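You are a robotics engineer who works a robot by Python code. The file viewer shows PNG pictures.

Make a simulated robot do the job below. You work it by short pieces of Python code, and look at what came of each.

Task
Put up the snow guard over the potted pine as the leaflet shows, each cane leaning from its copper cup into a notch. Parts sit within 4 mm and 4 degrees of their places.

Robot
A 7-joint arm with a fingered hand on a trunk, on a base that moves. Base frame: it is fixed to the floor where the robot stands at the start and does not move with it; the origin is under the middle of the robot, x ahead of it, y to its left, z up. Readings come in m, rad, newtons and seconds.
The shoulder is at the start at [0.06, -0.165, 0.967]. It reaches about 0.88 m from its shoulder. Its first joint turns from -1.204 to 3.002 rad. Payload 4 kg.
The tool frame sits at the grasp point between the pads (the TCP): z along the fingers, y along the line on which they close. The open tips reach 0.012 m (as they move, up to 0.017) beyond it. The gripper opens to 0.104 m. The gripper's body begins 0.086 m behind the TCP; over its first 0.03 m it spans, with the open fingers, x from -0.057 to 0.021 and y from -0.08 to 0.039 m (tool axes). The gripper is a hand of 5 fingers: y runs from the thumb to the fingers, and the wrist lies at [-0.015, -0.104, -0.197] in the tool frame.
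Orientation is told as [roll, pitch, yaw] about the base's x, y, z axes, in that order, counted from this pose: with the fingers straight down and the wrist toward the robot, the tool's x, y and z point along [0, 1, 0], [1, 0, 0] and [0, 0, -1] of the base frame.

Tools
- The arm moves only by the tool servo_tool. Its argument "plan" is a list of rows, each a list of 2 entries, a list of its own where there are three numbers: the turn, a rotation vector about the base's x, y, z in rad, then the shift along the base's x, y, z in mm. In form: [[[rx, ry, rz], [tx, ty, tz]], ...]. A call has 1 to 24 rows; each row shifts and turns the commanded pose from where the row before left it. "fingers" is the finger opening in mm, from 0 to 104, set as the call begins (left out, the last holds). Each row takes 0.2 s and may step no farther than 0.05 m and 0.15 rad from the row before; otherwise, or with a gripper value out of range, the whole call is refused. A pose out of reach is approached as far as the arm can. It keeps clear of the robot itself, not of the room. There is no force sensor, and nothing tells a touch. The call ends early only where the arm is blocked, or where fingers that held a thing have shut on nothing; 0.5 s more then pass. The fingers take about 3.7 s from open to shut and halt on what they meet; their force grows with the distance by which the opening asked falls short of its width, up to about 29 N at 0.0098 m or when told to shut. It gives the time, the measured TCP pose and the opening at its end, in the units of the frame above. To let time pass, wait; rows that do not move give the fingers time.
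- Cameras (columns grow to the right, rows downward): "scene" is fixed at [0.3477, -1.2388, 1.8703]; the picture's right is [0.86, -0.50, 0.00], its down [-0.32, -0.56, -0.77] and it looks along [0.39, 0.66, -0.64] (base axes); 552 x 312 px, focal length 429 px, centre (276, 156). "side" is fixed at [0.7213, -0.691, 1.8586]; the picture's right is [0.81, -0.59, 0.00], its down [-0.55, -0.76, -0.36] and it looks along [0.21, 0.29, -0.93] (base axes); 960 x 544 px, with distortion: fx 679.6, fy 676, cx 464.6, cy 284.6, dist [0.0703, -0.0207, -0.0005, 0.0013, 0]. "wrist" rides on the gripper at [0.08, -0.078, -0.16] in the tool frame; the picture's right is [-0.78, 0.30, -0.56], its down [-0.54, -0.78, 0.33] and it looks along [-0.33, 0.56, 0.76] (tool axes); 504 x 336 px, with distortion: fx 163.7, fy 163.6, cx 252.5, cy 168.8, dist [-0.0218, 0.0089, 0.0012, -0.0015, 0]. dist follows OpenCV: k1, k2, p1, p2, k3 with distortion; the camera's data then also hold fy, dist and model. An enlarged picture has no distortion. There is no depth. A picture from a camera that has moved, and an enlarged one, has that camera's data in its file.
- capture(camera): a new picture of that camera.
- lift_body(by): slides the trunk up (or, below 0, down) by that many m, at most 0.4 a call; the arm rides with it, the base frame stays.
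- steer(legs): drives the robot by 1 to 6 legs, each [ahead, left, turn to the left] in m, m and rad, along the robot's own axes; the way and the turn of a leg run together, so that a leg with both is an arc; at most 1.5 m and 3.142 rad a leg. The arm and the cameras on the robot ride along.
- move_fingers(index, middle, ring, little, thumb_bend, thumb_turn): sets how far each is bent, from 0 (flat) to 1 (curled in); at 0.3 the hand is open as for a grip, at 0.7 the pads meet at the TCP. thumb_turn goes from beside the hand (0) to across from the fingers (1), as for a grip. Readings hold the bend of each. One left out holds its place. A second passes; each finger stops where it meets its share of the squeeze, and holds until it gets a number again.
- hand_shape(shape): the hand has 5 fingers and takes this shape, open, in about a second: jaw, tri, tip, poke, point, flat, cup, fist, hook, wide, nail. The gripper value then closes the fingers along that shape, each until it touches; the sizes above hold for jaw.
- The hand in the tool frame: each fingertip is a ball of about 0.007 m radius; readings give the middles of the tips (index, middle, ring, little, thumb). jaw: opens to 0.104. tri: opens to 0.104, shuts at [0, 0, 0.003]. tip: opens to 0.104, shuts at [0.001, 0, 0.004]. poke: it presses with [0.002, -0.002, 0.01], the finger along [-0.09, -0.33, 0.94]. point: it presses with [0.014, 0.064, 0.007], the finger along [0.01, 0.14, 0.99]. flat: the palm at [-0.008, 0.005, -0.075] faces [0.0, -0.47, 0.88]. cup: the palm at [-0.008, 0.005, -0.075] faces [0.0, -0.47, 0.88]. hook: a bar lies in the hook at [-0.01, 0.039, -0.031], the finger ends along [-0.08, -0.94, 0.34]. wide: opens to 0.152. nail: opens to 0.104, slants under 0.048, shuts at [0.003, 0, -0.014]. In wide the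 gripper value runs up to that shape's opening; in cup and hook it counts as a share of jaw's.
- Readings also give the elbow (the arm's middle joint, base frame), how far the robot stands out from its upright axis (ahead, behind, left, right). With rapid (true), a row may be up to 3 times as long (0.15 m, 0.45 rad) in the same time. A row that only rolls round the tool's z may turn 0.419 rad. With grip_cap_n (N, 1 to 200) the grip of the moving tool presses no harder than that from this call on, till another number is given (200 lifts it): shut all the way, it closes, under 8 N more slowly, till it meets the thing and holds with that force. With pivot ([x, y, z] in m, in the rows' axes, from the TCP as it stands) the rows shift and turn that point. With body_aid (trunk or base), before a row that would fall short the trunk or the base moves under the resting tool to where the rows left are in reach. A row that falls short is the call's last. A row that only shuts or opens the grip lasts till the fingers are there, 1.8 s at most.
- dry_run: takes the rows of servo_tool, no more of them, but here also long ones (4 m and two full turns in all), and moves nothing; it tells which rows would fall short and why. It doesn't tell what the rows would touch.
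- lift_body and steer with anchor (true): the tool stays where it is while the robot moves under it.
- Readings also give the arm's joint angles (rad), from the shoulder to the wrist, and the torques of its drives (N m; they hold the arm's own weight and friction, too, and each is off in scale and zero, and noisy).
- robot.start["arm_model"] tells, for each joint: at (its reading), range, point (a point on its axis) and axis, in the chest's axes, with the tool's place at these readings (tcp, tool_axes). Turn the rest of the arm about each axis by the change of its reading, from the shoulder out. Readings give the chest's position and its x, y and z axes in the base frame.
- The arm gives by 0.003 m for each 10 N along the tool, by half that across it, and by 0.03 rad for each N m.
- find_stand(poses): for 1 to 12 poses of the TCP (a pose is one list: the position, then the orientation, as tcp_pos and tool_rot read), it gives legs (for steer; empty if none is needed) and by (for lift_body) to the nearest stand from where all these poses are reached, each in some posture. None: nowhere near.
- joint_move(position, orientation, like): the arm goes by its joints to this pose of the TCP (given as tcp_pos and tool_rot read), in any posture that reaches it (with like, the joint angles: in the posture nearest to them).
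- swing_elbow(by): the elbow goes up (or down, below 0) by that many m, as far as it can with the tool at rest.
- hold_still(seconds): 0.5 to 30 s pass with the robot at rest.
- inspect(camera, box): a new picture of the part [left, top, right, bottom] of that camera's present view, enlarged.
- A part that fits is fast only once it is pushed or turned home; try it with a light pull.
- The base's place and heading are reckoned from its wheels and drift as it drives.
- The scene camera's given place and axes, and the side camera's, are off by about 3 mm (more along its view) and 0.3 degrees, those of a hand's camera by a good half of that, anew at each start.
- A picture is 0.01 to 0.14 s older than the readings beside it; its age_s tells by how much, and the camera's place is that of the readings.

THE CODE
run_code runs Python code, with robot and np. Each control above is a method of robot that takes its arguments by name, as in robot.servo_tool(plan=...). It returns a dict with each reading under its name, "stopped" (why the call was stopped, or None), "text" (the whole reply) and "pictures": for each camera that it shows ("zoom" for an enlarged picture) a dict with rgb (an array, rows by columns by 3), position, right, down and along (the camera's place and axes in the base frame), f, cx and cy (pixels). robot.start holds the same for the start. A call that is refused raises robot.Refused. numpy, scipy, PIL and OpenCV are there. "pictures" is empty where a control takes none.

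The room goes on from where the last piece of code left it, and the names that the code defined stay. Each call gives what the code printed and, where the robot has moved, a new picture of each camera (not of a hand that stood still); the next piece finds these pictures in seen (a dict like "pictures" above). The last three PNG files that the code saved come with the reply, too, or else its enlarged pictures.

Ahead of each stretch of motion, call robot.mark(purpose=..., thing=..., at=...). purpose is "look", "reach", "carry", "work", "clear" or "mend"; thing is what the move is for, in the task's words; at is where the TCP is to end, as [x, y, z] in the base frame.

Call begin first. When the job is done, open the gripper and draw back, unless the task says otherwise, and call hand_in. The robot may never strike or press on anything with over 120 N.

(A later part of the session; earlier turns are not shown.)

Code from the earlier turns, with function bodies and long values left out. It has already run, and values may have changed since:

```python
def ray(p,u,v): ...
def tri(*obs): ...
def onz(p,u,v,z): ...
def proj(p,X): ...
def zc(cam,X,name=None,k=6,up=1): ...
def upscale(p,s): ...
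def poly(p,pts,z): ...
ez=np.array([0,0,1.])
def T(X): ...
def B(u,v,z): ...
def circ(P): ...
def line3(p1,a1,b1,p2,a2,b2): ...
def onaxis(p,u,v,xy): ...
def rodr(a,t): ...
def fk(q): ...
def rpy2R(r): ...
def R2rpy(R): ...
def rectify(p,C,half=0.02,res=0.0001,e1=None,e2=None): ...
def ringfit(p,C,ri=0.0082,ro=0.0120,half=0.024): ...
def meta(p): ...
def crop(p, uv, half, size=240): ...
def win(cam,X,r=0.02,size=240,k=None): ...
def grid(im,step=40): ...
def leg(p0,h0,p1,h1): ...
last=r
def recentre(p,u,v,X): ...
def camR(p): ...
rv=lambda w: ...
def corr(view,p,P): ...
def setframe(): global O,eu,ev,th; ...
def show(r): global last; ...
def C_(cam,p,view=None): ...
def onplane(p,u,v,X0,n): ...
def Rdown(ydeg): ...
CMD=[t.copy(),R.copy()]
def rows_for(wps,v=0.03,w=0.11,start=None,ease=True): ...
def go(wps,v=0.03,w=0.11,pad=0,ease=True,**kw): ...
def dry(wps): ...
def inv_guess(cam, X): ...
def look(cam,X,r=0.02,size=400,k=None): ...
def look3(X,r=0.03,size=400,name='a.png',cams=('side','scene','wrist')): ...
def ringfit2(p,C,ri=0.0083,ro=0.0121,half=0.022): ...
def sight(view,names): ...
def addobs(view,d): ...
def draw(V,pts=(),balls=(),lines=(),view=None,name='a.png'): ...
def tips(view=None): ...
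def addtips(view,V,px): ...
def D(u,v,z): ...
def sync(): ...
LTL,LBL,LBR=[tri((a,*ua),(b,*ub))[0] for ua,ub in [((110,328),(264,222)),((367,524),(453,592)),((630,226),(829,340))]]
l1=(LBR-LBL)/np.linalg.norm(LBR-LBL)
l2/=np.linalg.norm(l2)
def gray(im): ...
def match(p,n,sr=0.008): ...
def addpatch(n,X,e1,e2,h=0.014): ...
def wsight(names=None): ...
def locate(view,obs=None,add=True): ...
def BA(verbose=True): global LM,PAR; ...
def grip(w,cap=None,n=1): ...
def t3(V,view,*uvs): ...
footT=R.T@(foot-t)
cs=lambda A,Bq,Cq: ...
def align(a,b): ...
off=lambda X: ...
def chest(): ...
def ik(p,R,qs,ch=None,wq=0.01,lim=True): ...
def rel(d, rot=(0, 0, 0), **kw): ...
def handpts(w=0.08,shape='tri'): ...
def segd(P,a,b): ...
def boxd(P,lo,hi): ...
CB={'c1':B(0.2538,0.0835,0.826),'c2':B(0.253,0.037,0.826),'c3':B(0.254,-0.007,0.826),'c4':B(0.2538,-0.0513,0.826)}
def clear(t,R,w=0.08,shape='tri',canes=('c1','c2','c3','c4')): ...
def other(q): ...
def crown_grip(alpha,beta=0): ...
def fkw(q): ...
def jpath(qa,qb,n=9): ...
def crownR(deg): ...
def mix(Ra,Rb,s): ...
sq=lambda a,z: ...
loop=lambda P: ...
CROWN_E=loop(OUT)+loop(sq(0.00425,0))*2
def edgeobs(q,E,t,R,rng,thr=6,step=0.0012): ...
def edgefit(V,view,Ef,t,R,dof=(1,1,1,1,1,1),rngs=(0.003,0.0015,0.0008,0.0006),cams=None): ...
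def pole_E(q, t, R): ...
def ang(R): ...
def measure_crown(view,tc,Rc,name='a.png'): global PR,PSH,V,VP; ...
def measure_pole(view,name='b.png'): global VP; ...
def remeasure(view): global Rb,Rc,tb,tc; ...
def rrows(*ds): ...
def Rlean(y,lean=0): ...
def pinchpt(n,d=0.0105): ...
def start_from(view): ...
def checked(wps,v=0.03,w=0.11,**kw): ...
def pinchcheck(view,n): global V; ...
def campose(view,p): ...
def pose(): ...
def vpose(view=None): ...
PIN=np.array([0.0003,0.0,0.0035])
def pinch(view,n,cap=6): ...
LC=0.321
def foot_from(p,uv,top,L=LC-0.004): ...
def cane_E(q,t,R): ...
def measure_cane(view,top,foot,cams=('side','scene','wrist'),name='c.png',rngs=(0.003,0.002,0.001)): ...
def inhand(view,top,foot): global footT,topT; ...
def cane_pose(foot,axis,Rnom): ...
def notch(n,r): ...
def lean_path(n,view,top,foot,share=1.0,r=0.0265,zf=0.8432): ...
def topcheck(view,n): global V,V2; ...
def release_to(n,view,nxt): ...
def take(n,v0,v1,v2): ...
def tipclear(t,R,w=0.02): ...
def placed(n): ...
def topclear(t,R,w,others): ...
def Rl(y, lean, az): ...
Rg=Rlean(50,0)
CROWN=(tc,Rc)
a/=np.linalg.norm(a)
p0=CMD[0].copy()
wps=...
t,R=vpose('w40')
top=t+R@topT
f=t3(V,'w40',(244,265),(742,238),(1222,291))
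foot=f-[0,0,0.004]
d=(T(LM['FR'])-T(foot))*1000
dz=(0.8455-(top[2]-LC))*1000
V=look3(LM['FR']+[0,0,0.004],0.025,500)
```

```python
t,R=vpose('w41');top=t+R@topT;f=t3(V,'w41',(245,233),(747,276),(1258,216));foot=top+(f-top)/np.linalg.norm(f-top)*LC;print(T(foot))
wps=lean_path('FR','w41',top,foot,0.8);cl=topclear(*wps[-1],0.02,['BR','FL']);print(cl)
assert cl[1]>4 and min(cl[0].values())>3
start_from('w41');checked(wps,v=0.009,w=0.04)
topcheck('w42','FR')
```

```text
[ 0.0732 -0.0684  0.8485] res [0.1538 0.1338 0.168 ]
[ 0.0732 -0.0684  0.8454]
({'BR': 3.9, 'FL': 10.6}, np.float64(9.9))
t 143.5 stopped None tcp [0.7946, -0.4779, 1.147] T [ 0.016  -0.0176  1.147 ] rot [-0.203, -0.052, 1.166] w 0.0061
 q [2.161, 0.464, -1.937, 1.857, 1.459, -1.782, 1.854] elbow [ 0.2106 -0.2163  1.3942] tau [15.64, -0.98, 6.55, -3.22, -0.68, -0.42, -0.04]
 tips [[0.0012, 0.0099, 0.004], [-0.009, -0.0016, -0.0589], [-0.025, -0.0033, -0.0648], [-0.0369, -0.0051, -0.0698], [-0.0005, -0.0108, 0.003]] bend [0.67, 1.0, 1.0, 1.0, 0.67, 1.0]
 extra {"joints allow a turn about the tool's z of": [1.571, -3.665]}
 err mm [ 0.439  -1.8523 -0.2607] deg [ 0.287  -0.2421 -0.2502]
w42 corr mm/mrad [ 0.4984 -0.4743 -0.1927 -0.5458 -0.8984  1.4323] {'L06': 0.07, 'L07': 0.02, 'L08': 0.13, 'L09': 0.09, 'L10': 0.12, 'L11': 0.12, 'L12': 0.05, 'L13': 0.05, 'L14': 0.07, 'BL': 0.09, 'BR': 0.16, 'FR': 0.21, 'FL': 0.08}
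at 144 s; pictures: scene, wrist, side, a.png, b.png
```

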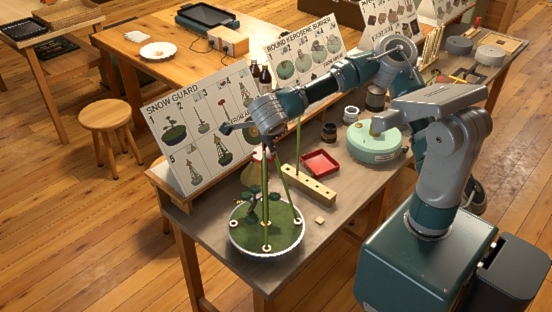

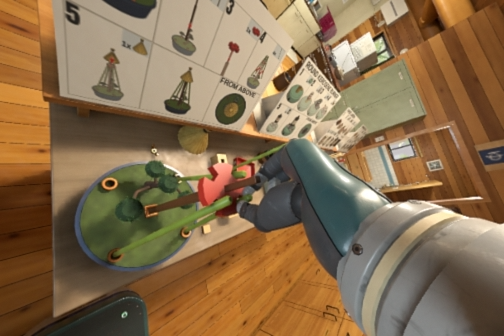

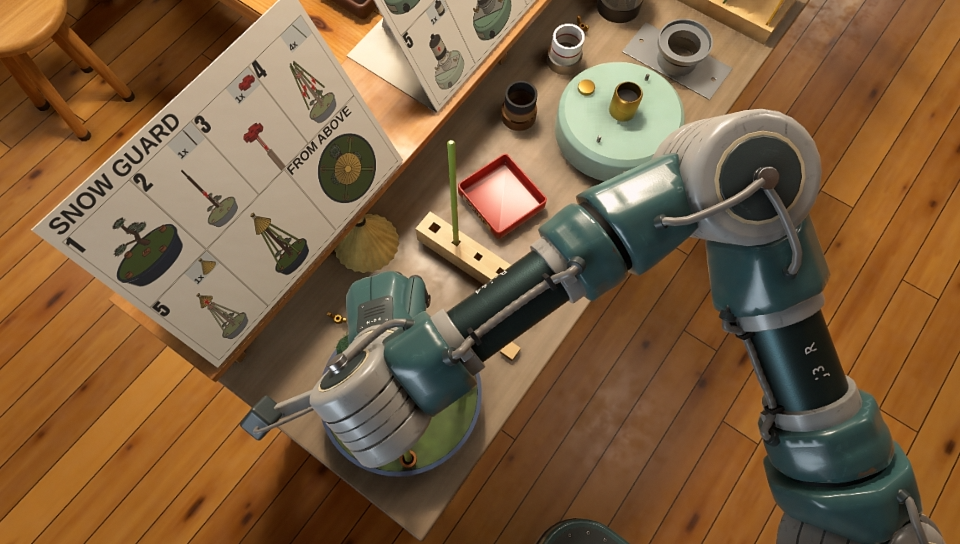

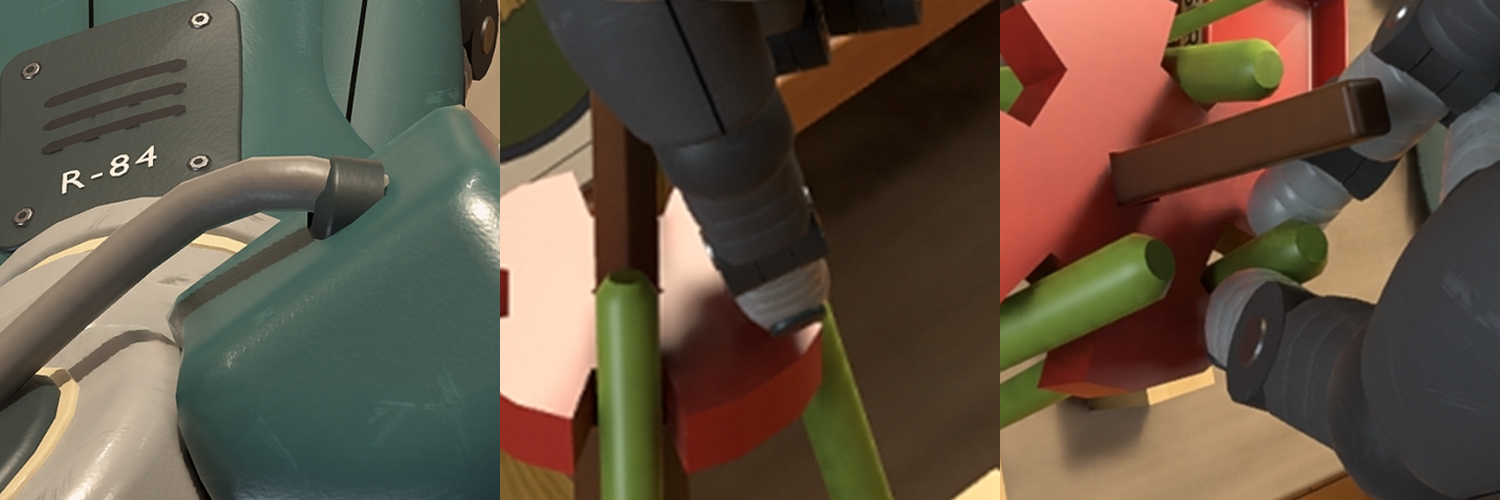

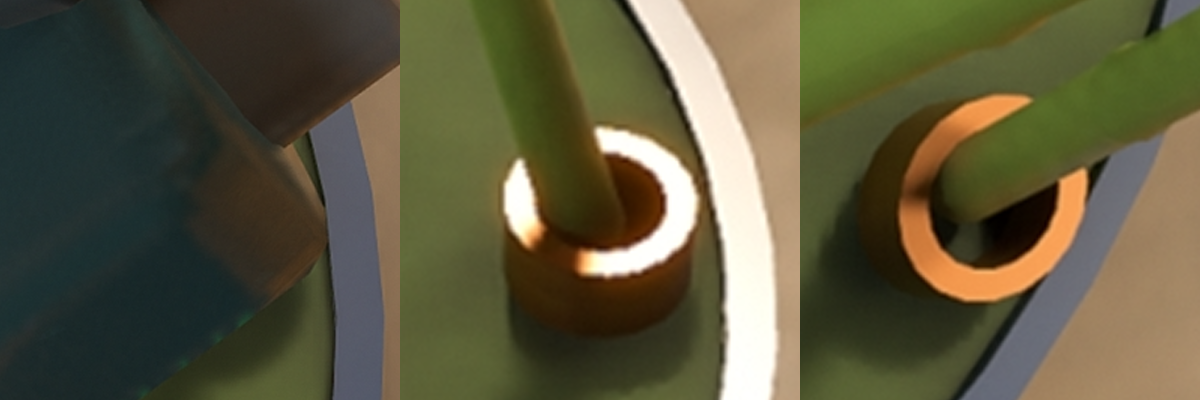

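```python
release_to('FR','w42',[])
Rg=Rlean(50,32);tg=pinchpt('c1')-Rg@PIN;R=CMD[1]
robot.mark(purpose='reach',thing='cane',at=tg.tolist())
wps=[(B(0.13,-0.005,1.182),mix(R,Rg,0.35)),(tg+D(-0.015,-0.012,0.047),Rg),(tg+[0,0,0.028],Rg)]
_,PP,Q=rows_for(wps);m=min(tipclear(a,b)[0] for a,b in zip(PP,Q.as_matrix()));print(m);assert m>15
checked(wps,v=0.03,pad=1)
pinchcheck('w43','c1')
V2=look3(CROWN[0],0.05,500,'b.png',cams=('side','scene'))
```

```text
t 146.9 stopped None tcp [0.8213, -0.4908, 1.1768] T [ 0.038  -0.0375  1.1768] rot [-0.201, -0.054, 1.166] w 0.0209
 q [2.286, 0.522, -1.979, 1.922, 1.534, -1.772, 1.822] elbow [ 0.2304 -0.2424  1.4202] tau [15.19, -0.97, 6.22, -3.39, -0.53, -0.57, -0.09]
 tips [[0.0003, 0.0189, 0.0047], [-0.0081, -0.0031, -0.0473], [-0.0255, -0.0074, -0.0573], [-0.036, -0.009, -0.0606], [0.0, -0.0185, 0.0028]] bend [0.6, 0.93, 0.95, 0.96, 0.61, 1.0]
 extra {"joints allow a turn about the tool's z of": [1.571, -3.665]}
36.3
t 149.7 stopped None tcp [0.9996, -0.3005, 1.1264] T [0.2627 0.0948 1.1264] rot [-0.559, 0.007, 1.161] w 0.0209
 q [2.039, 0.606, -2.166, 1.269, 1.232, -1.627, 1.044] elbow [ 0.257  -0.2178  1.3508] tau [18.37, -2.72, 5.66, -3.05, -0.85, -0.17, -0.06]
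 tips [[0.0003, 0.0189, 0.0047], [-0.0081, -0.0031, -0.0473], [-0.0255, -0.0074, -0.0573], [-0.036, -0.009, -0.0606], [0.0, -0.0185, 0.0028]] bend [0.6, 0.93, 0.95, 0.96, 0.61, 1.0]
 extra {"joints allow a turn about the tool's z of": [1.047, -1.745]}
 err mm [ 0.5069 -0.3464  0.9051] deg [-0.379   0.1343  0.1591]
w43 corr mm/mrad [-0.6131  0.1938 -0.1738 -0.0605  0.3315  0.5833] {'L11': 0.03}
cane from pinch (tool mm) [14.3016 -0.6021 24.4481]
at 150 s; pictures: scene, wrist, side, a.png, b.png
```

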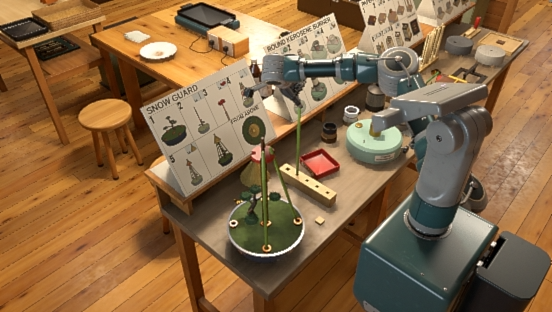

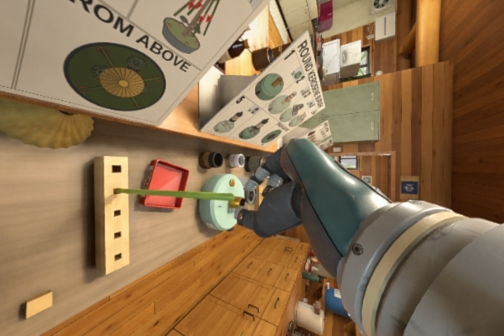

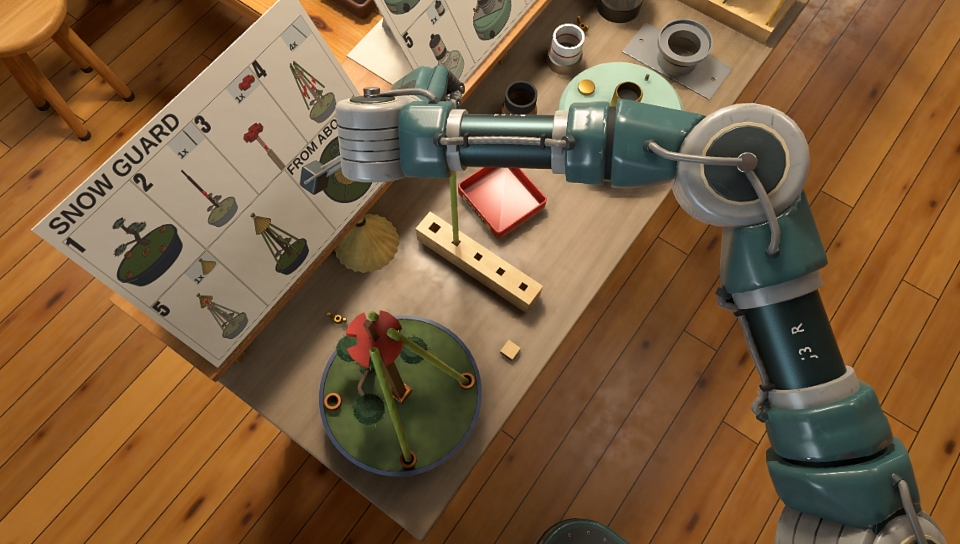

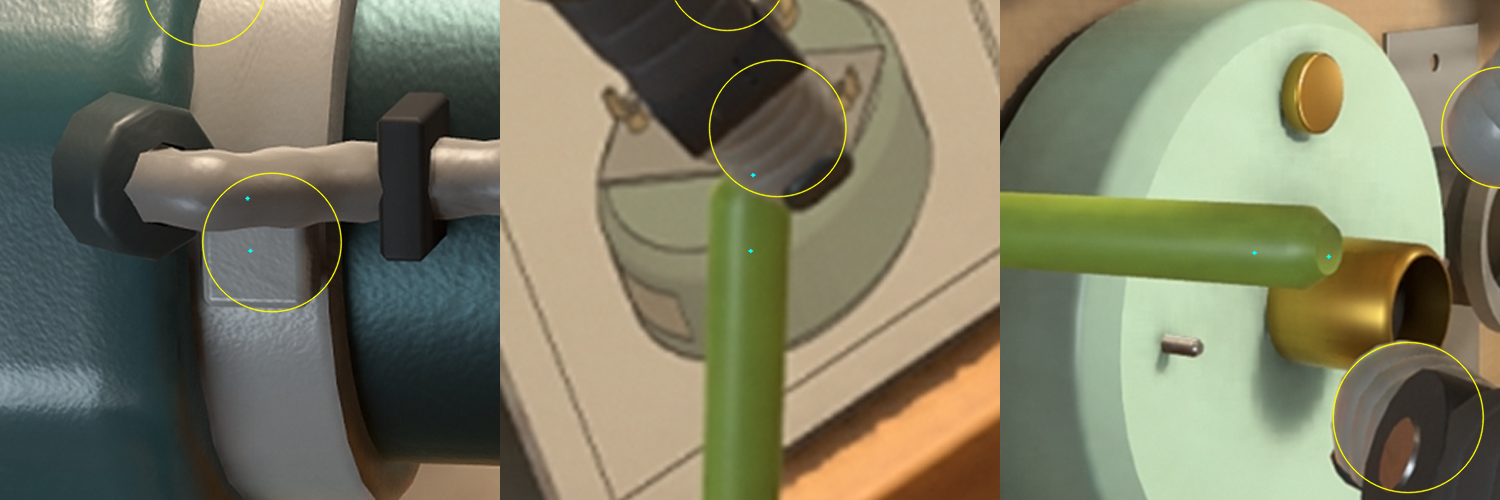

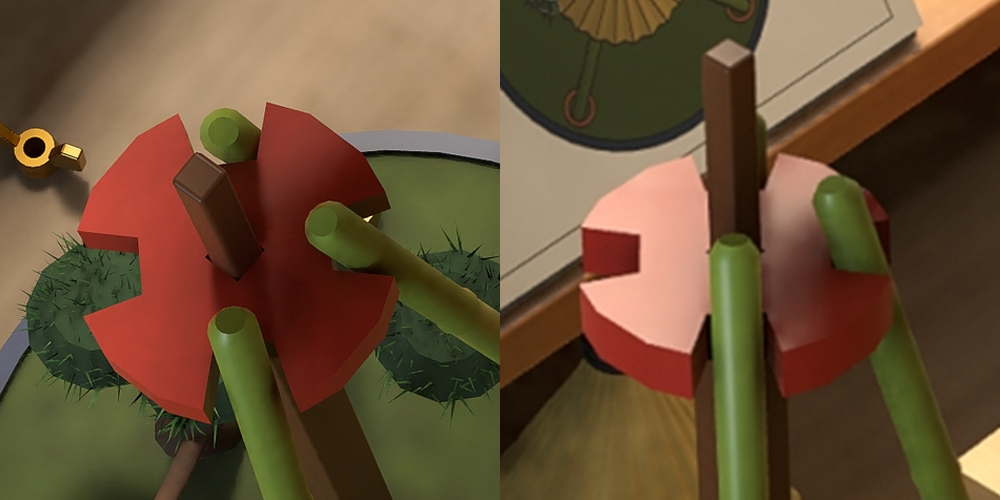

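```python
start_from('w43');go([(tg,Rg)],v=0.01,pad=1)
pinchcheck('w44','c1')
```

```text
t 151.2 stopped None tcp [1.0011, -0.2996, 1.0985] T [0.2644 0.0953 1.0985] rot [-0.561, -0.005, 1.16] w 0.0209
 q [1.995, 0.618, -2.171, 1.297, 1.201, -1.604, 1.096] elbow [ 0.2614 -0.2105  1.3327] tau [19.25, -2.65, 6.04, -2.48, -0.71, -0.43, -0.02]
 tips [[0.0003, 0.0189, 0.0047], [-0.0081, -0.0031, -0.0473], [-0.0255, -0.0074, -0.0573], [-0.036, -0.009, -0.0606], [0.0, -0.0185, 0.0028]] bend [0.6, 0.93, 0.95, 0.96, 0.61, 1.0]
 extra {"joints allow a turn about the tool's z of": [1.222, -1.745]}
 err mm [2.0069 0.5536 1.0051] deg [ 0.2053 -0.2456  0.1013]
w44 corr mm/mrad [-0.2822  0.4607  0.3197  0.5605  0.2507  0.1334] {'L11': 0.03}
cane from pinch (tool mm) [0.5771 0.2168 0.2263]
at 151 s; pictures: scene, wrist, side, a.png
```

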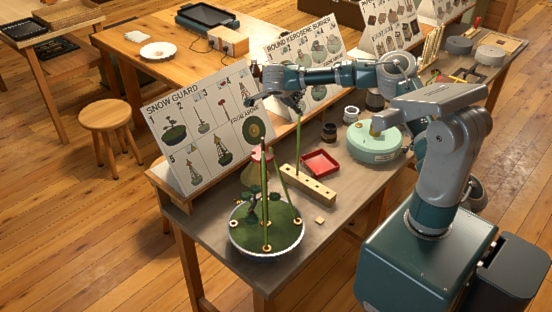

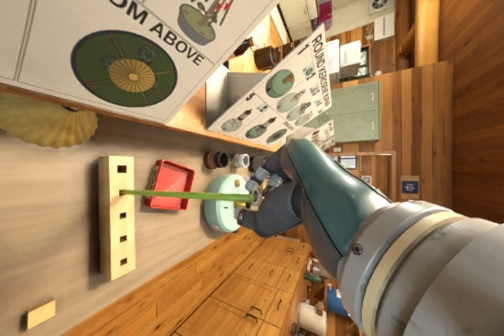

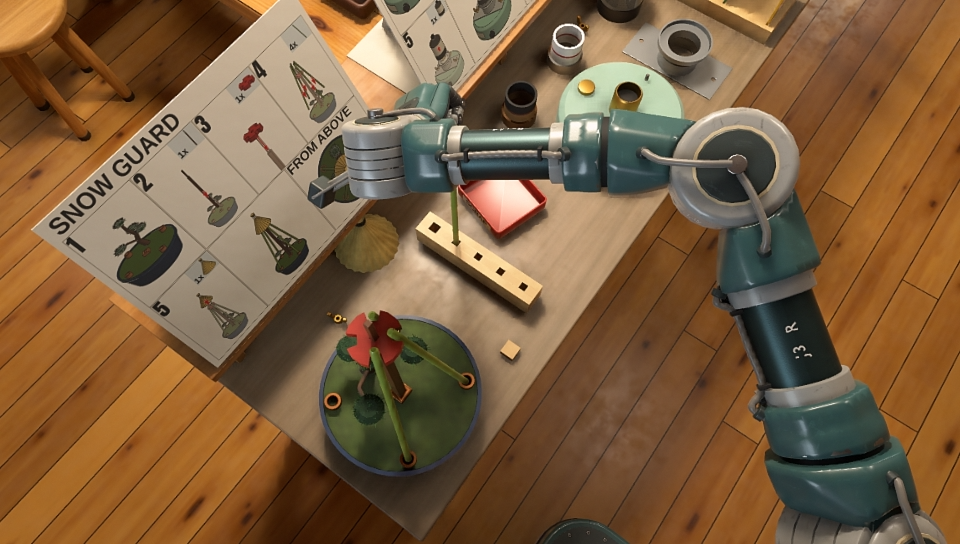

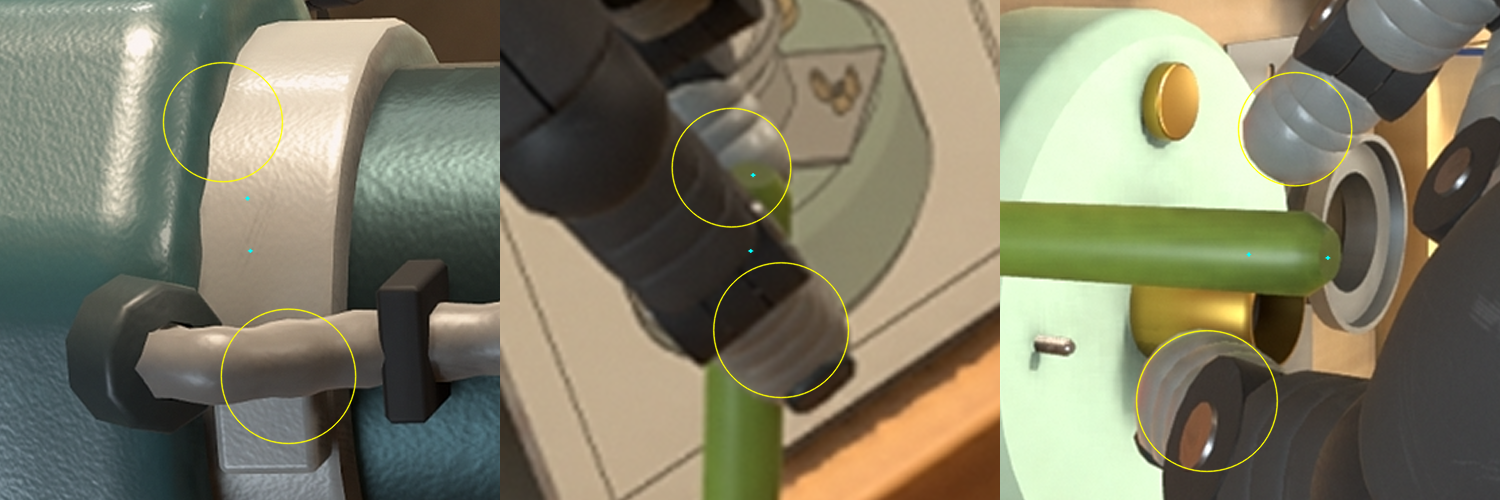

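```python
pinch('w44','c1');pinchcheck('w45','c1');Vs=V
V={c:look(c,CROWN[0],0.045,600) for c in ('side','scene')};CROWN=edgefit(V,None,CROWN_E,CROWN[0]+D(-0.001,0.003,0),CROWN[1]);print(T(CROWN[0]),ang(CROWN[1]));V=Vs
t,R=vpose('w45');top=LM['c1']-R[:,1]*0.002;a=top-CB['c1'];a/=np.linalg.norm(a);inhand('w45',top,top-a*LC)
footT[1]=-0.021;topT[1]=-0.0005
start_from('w45');R=CMD[1];p0=CMD[0].copy()
wps=[(p0+a*0.055,R),cane_pose(B(0.21,0.105,0.874),ez,Rlean(53,32)),cane_pose(B(0.09,0.135,0.875),ez,Rlean(65,32)),cane_pose(B(0,0.135,0.874),ez,Rlean(70,32)),cane_pose(B(-0.052,0.112,0.871),ez,Rlean(64,32)),cane_pose(LM['BL']+[0,0,0.009],ez,Rlean(52,32))]
rows,PP,Q=rows_for(wps,v=0.023);print(len(rows),robot.dry_run(plan=rows[:24])['text'],min(tipclear(a_,b_)[0] for a_,b_ in zip(PP,Q.as_matrix())))
q=np.array(last['joint angles'])
for a_,b_ in wps:
    q,e,el,wr=ik(a_,b_,q);P,r_=handpts(0.01,'tip');P=a_+P@b_.T;print(q.round(2),round(e,2),el,wr,'leaflet',(((P-LBL)@np.cross(l1,l2))-r_).min())
```

```text
t 153.8 stopped None tcp [1.0021, -0.2991, 1.0963] T [0.2655 0.0955 1.0963] rot [-0.561, -0.005, 1.16] w 0.0049
 q [1.993, 0.616, -2.169, 1.295, 1.201, -1.602, 1.096] elbow [ 0.257  -0.2145  1.331 ] tau [19.2, -2.46, 6.08, -3.04, -0.78, -0.29, -0.11]
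 tips [[0.002, 0.0088, 0.004], [-0.0083, -0.0019, -0.0592], [-0.0258, -0.0051, -0.0649], [-0.0368, -0.0057, -0.0707], [0.0004, -0.0126, 0.0024]] bend [0.67, 1.0, 1.0, 1.0, 0.67, 1.0]
 extra {"joints allow a turn about the tool's z of": [1.222, -1.745]}
w45 corr mm/mrad [-0.6217  0.6824  0.3367  0.6803  0.413   0.4191] {'L11': 0.05}
cane from pinch (tool mm) [-0.0972  0.5038 -0.1932]
  fit {'side': (191, 211, 0.04), 'scene': (183, 205, 0.06)}
[-0.002   0.0019  1.1321] lean u,v -0.65 0.17 yaw 178.73
 in hand [-5.379  -0.9034 -5.5669] [165.3275 -16.7334 265.8179]
22 every row is in reach
fingertips at the last pose, as now bent (base frame): [[0.692, -0.407, 1.171], [0.663, -0.411, 1.229], [0.672, -0.419, 1.242], [0.678, -0.423, 1.254], [0.685, -0.427, 1.171]] 86.0
[ 2.06  0.6  -2.15  1.23  1.24 -1.65  0.99] 0.0 [ 0.2554 -0.2166  1.354 ] [0.1259 0.0755 1.3271] leaflet 0.19423654041274632
[ 2.1   0.5  -2.12  1.25  1.24 -1.7   1.03] 0.0 [ 0.2257 -0.2075  1.3729] [0.0661 0.0701 1.3557] leaflet 0.20439895856058557
[ 2.06  0.29 -2.05  1.17  1.26 -1.65  0.99] 0.0 [ 0.1567 -0.179   1.374 ] [-0.0435  0.0709  1.3567] leaflet 0.17850470911300104
[ 2.04  0.12 -2.    1.09  1.29 -1.67  1.  ] 0.0 [ 0.0986 -0.1674  1.3718] [-0.1274  0.0596  1.3557] leaflet 0.17782116506138465
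[ 2.02 -0.02 -1.98  1.    1.34 -1.79  1.1 ] 0.0 [ 0.0512 -0.1644  1.3662] [-0.1866  0.0503  1.3527] leaflet 0.1946272813299312
[ 2.01 -0.08 -1.97  0.99  1.42 -1.96  1.3 ] 0.0 [ 0.0327 -0.1642  1.3615] [-0.2152  0.0384  1.3429] leaflet 0.22437832432012605
at 154 s; pictures: scene, wrist, side, a.png
```

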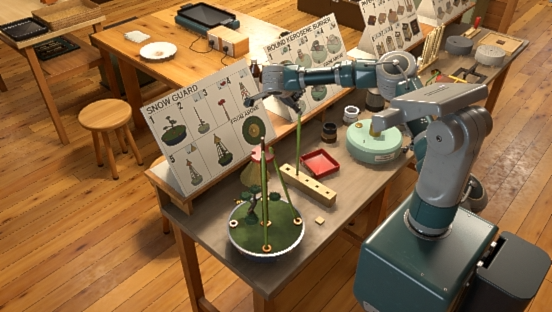

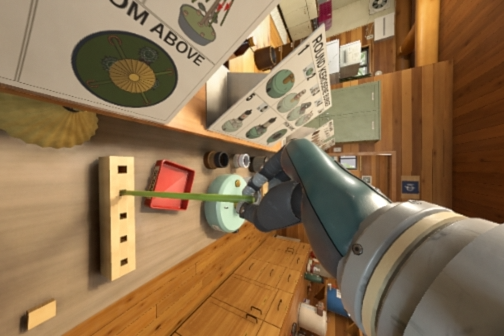

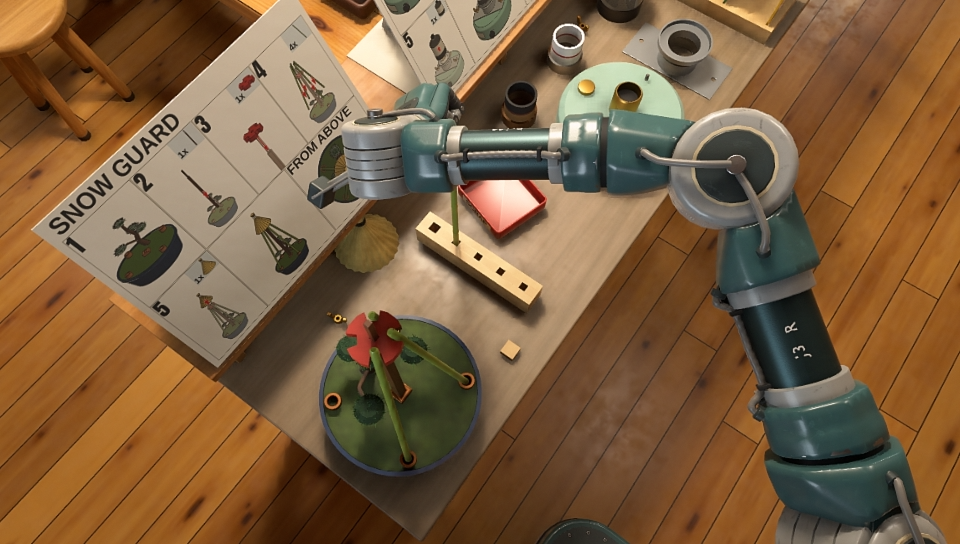

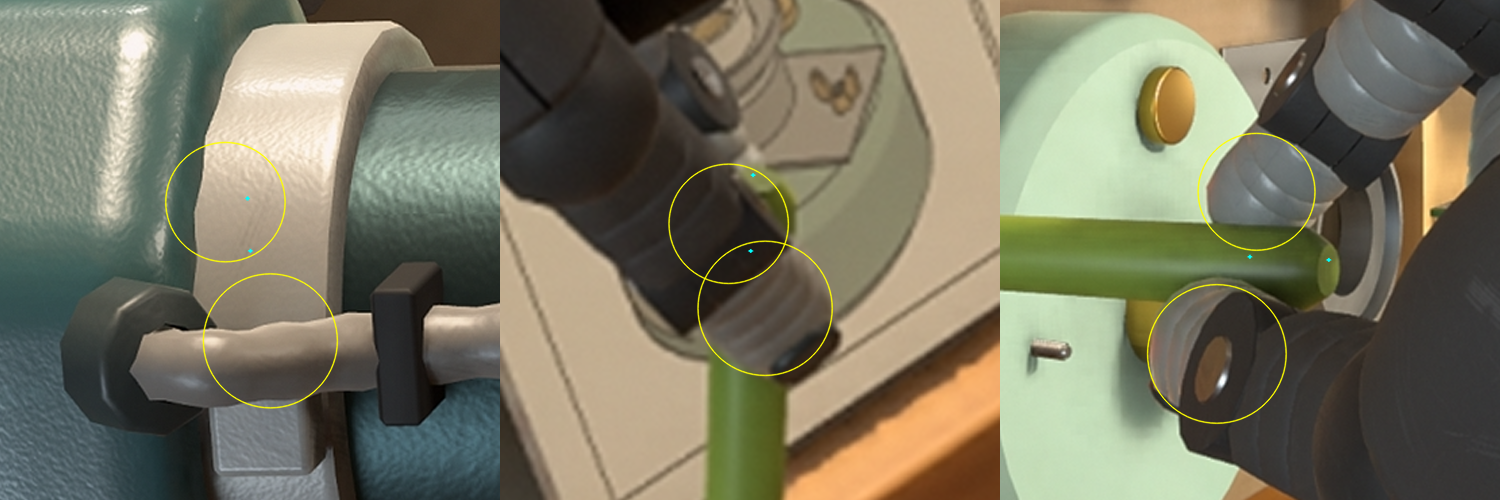

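```python
robot.mark(purpose='carry',thing='cane',at=B(-0.018,0.018,1.148).tolist())
go(wps,v=0.023,pad=2)
locate('w46',add=False)
V=look3(LM['BL']+[0,0,0.008],0.035,500)
V2=look3(CMD[0],0.03,400,'b.png')
```

```text
t 159.1 stopped None tcp [0.686, -0.4146, 1.1736] T [-0.0703  0.0737  1.1736] rot [-0.559, -0.064, 1.19] w 0.0049
 q [1.953, -0.056, -1.862, 0.998, 1.302, -2.026, 1.297] elbow [ 0.0403 -0.1612  1.346 ] tau [19.6, 1.98, 4.48, -3.14, -0.67, -0.5, -0.12]
 tips [[0.002, 0.0088, 0.004], [-0.0083, -0.0019, -0.0592], [-0.025, -0.0051, -0.0666], [-0.0368, -0.0057, -0.0707], [0.0004, -0.0126, 0.0024]] bend [0.67, 1.0, 1.0, 1.0, 0.67, 1.0]
 extra {"joints allow a turn about the tool's z of": [0.524, -2.269]}
 err mm [ 0.6929  1.4275 -1.3679] deg [ 0.0604  0.1289 -0.1758]
w46 corr mm/mrad [ 0.0262 -0.8149  0.5051 -0.4992  0.4373 -0.035 ] {'L02': 0.09, 'L04': 0.06, 'L05': 0.03, 'L06': 0.1, 'L07': 0.06, 'L08': 0.07, 'L09': 0.19, 'L10': 0.08, 'L11': 0.2, 'L12': 0.09, 'L13': 0.18, 'L14': 0.13, 'BL': 0.13, 'BR': 0.15, 'FR': 0.2, 'FL': 0.14}
at 159 s; pictures: scene, wrist, side, a.png, b.png
```

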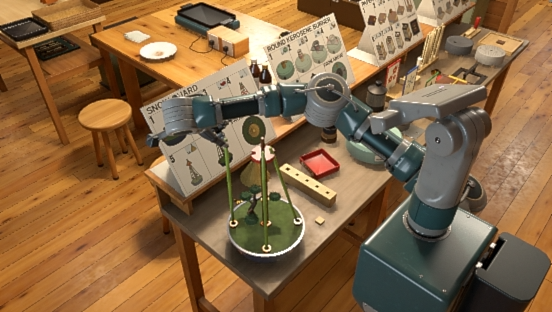

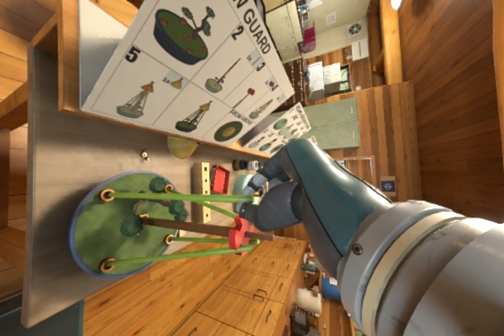

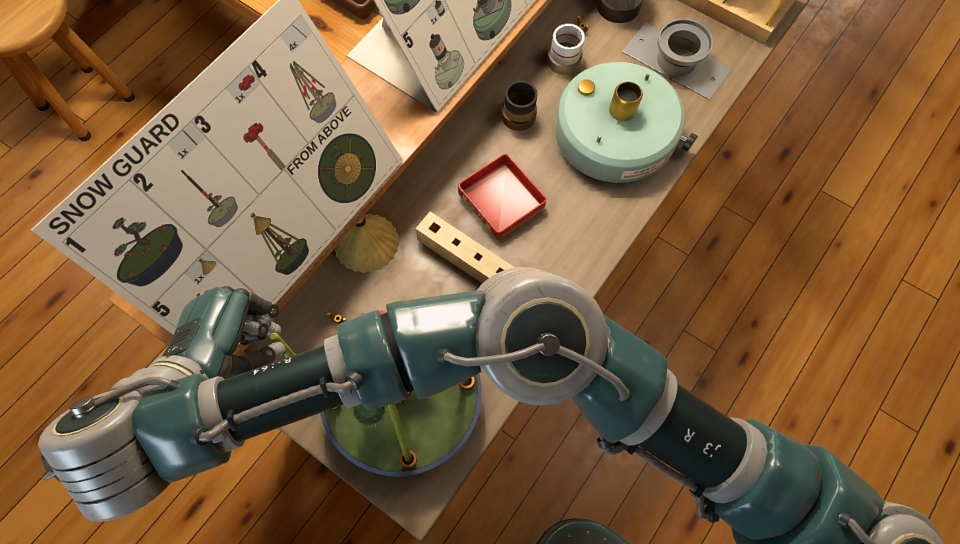

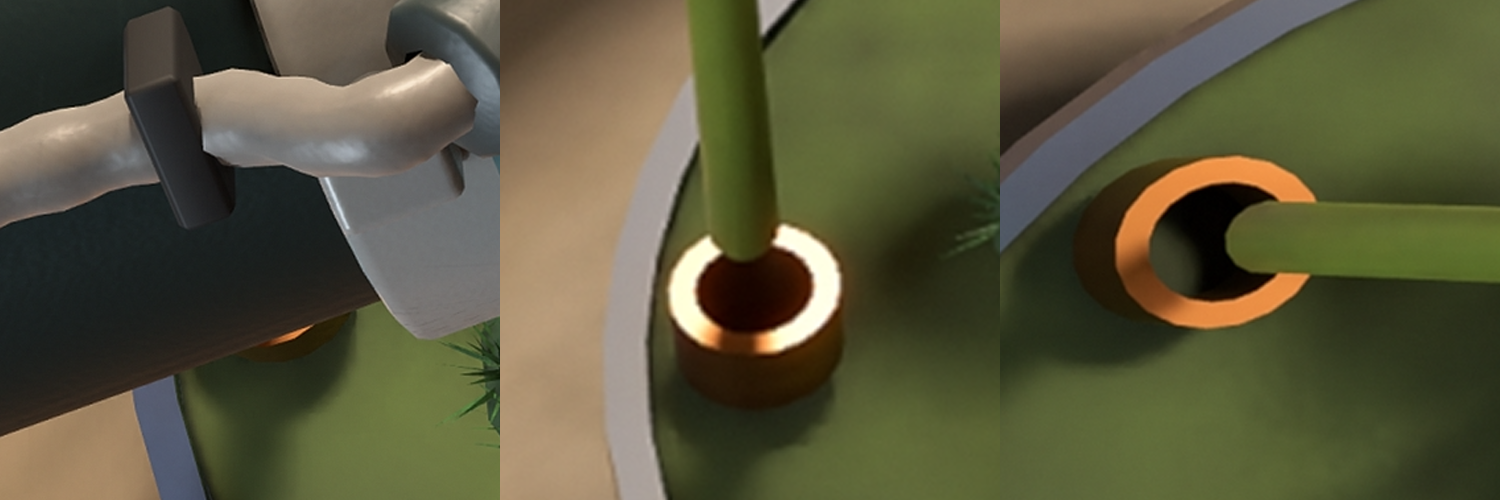

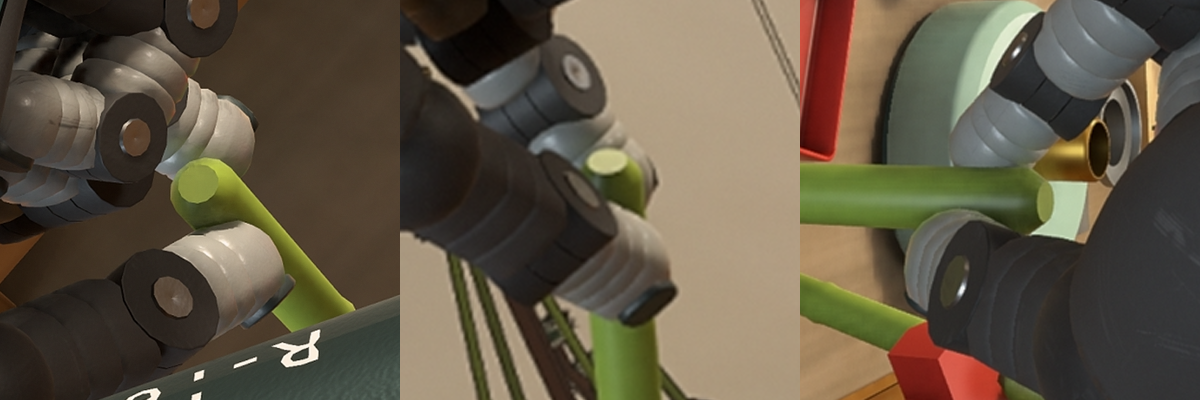

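```python
top=t3(V2,'w46',(198,184),(607,161),(1045,202))
f=t3(V,'w46',None,(744,230),(1262,237));print(np.linalg.norm(f-top))
foot=top+(f-top)/np.linalg.norm(f-top)*LC;inhand('w46',top,foot)
d=(T(LM['BL'])-T(foot))*1000;dz=(0.8455-foot[2])*1000;print(d,dz)
rows=rrows(*[(d[0]*k,d[1]*k,dz*z) for k,z in[(.15,.03),(.3,.08),(.3,.12),(.2,.15),(.05,.17),(0,.18),(0,.17),(0,.10)]])
txt=robot.dry_run(plan=rows)['text'];print(txt[:60]);assert txt.startswith('every') and np.hypot(*d[:2])<6
show(robot.servo_tool(plan=rows))
locate('w47',add=False)
V=look3(LM['BL']+[0,0,0.004],0.025,500)
```

```text
[-0.0702  0.0714  1.1823] res [0.0277 0.037  0.0276]
   [-0.0709  0.0717  0.8638] res [0.1571 0.1571]
0.318508010149532
 in hand [-5.7501  0.0878 -5.5298] [164.6267 -20.7629 265.7228]
[ 0.1747 -0.9225 -9.051 ] -15.783502239832824
every row is in reach
fingertips at the last pose, as now be
t 161.3 stopped None tcp [0.6859, -0.4165, 1.1587] T [-0.071   0.0719  1.1587] rot [-0.561, -0.065, 1.192] w 0.0019
 q [1.929, -0.049, -1.864, 1.025, 1.295, -2.021, 1.328] elbow [ 0.0435 -0.1587  1.3399] tau [20.13, 2.58, 5.18, -2.82, -0.63, -0.51, -0.04]
 tips [[0.0022, 0.0029, 0.0036], [-0.0077, -0.0022, -0.0578], [-0.0252, -0.0054, -0.0646], [-0.0368, -0.0061, -0.0698], [0.0005, -0.008, 0.0016]] bend [0.71, 1.0, 1.0, 1.0, 0.68, 1.0]
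 extra {"joints allow a turn about the tool's z of": [0.524, -2.269]}
w47 corr mm/mrad [ 0.0743  0.2119 -0.593   0.7932  0.6891 -0.5043] {'L02': 0.08, 'L04': 0.05, 'L05': 0.03, 'L06': 0.14, 'L07': 0.07, 'L08': 0.08, 'L09': 0.07, 'L10': 0.04, 'L11': 0.13, 'L12': 0.11, 'L13': 0.19, 'L14': 0.2, 'BL': 0.14, 'BR': 0.17, 'FR': 0.25, 'FL': 0.2}
at 176 s; pictures: scene, wrist, side, a.png
```

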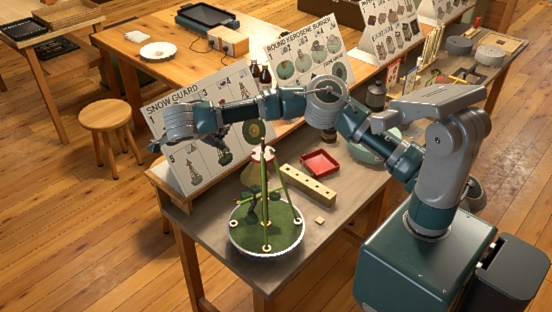

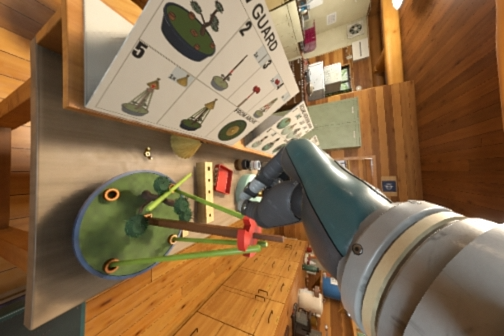

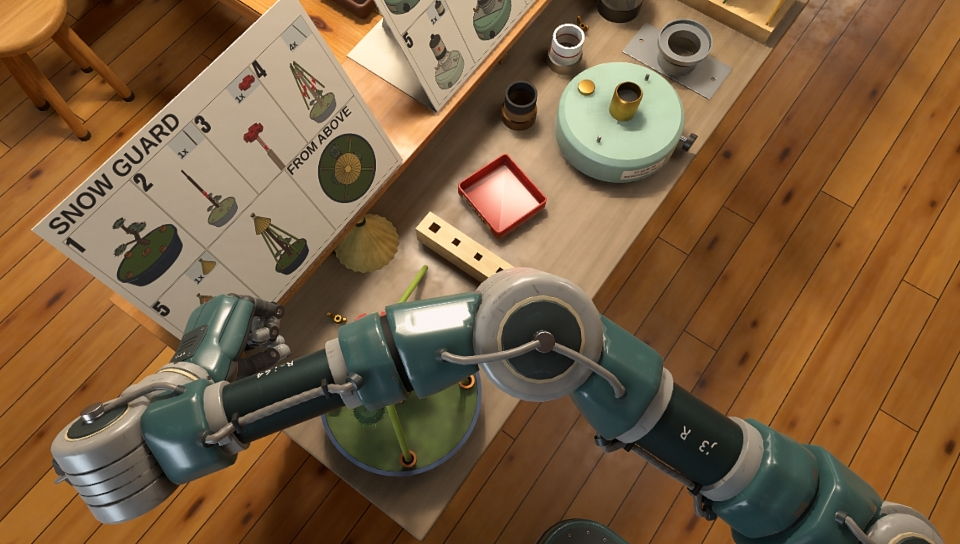

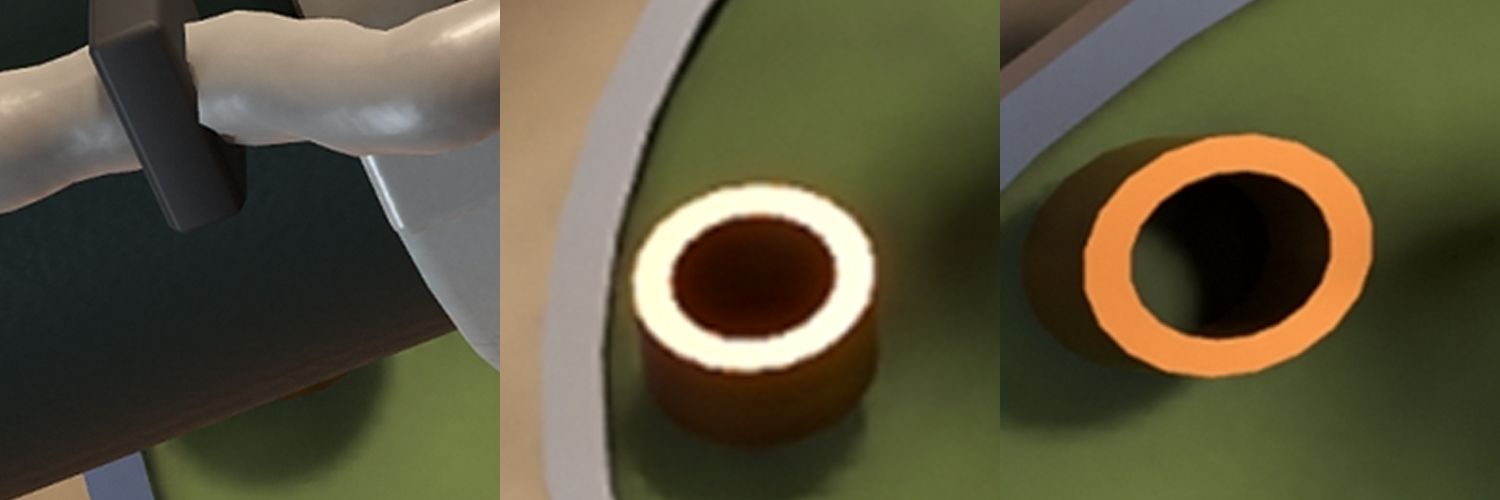

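```python
r=robot.capture(camera='wrist');print(r['text'])
locate('w48',add=False)
V=look3(B(0.08,0.08,0.9),0.17,700,'a.png')
V2=look3(B(0.0,0.05,0.89),0.07,600,'b.png')
V3=look3(B(0.18,0.1,0.93),0.09,600,'c.png')
```

```text
taken
w48 corr mm/mrad [ 0.1657  0.2237 -0.6014  0.7566  0.6642 -0.6722] {'L02': 0.06, 'L04': 0.09, 'L05': 0.03, 'L06': 0.13, 'L07': 0.07, 'L08': 0.07, 'L09': 0.09, 'L10': 0.07, 'L11': 0.11, 'L12': 0.09, 'L13': 0.2, 'L14': 0.17, 'BL': 0.1, 'BR': 0.16, 'FR': 0.26, 'FL': 0.15}
at 199 s; pictures: b.png, c.png
```

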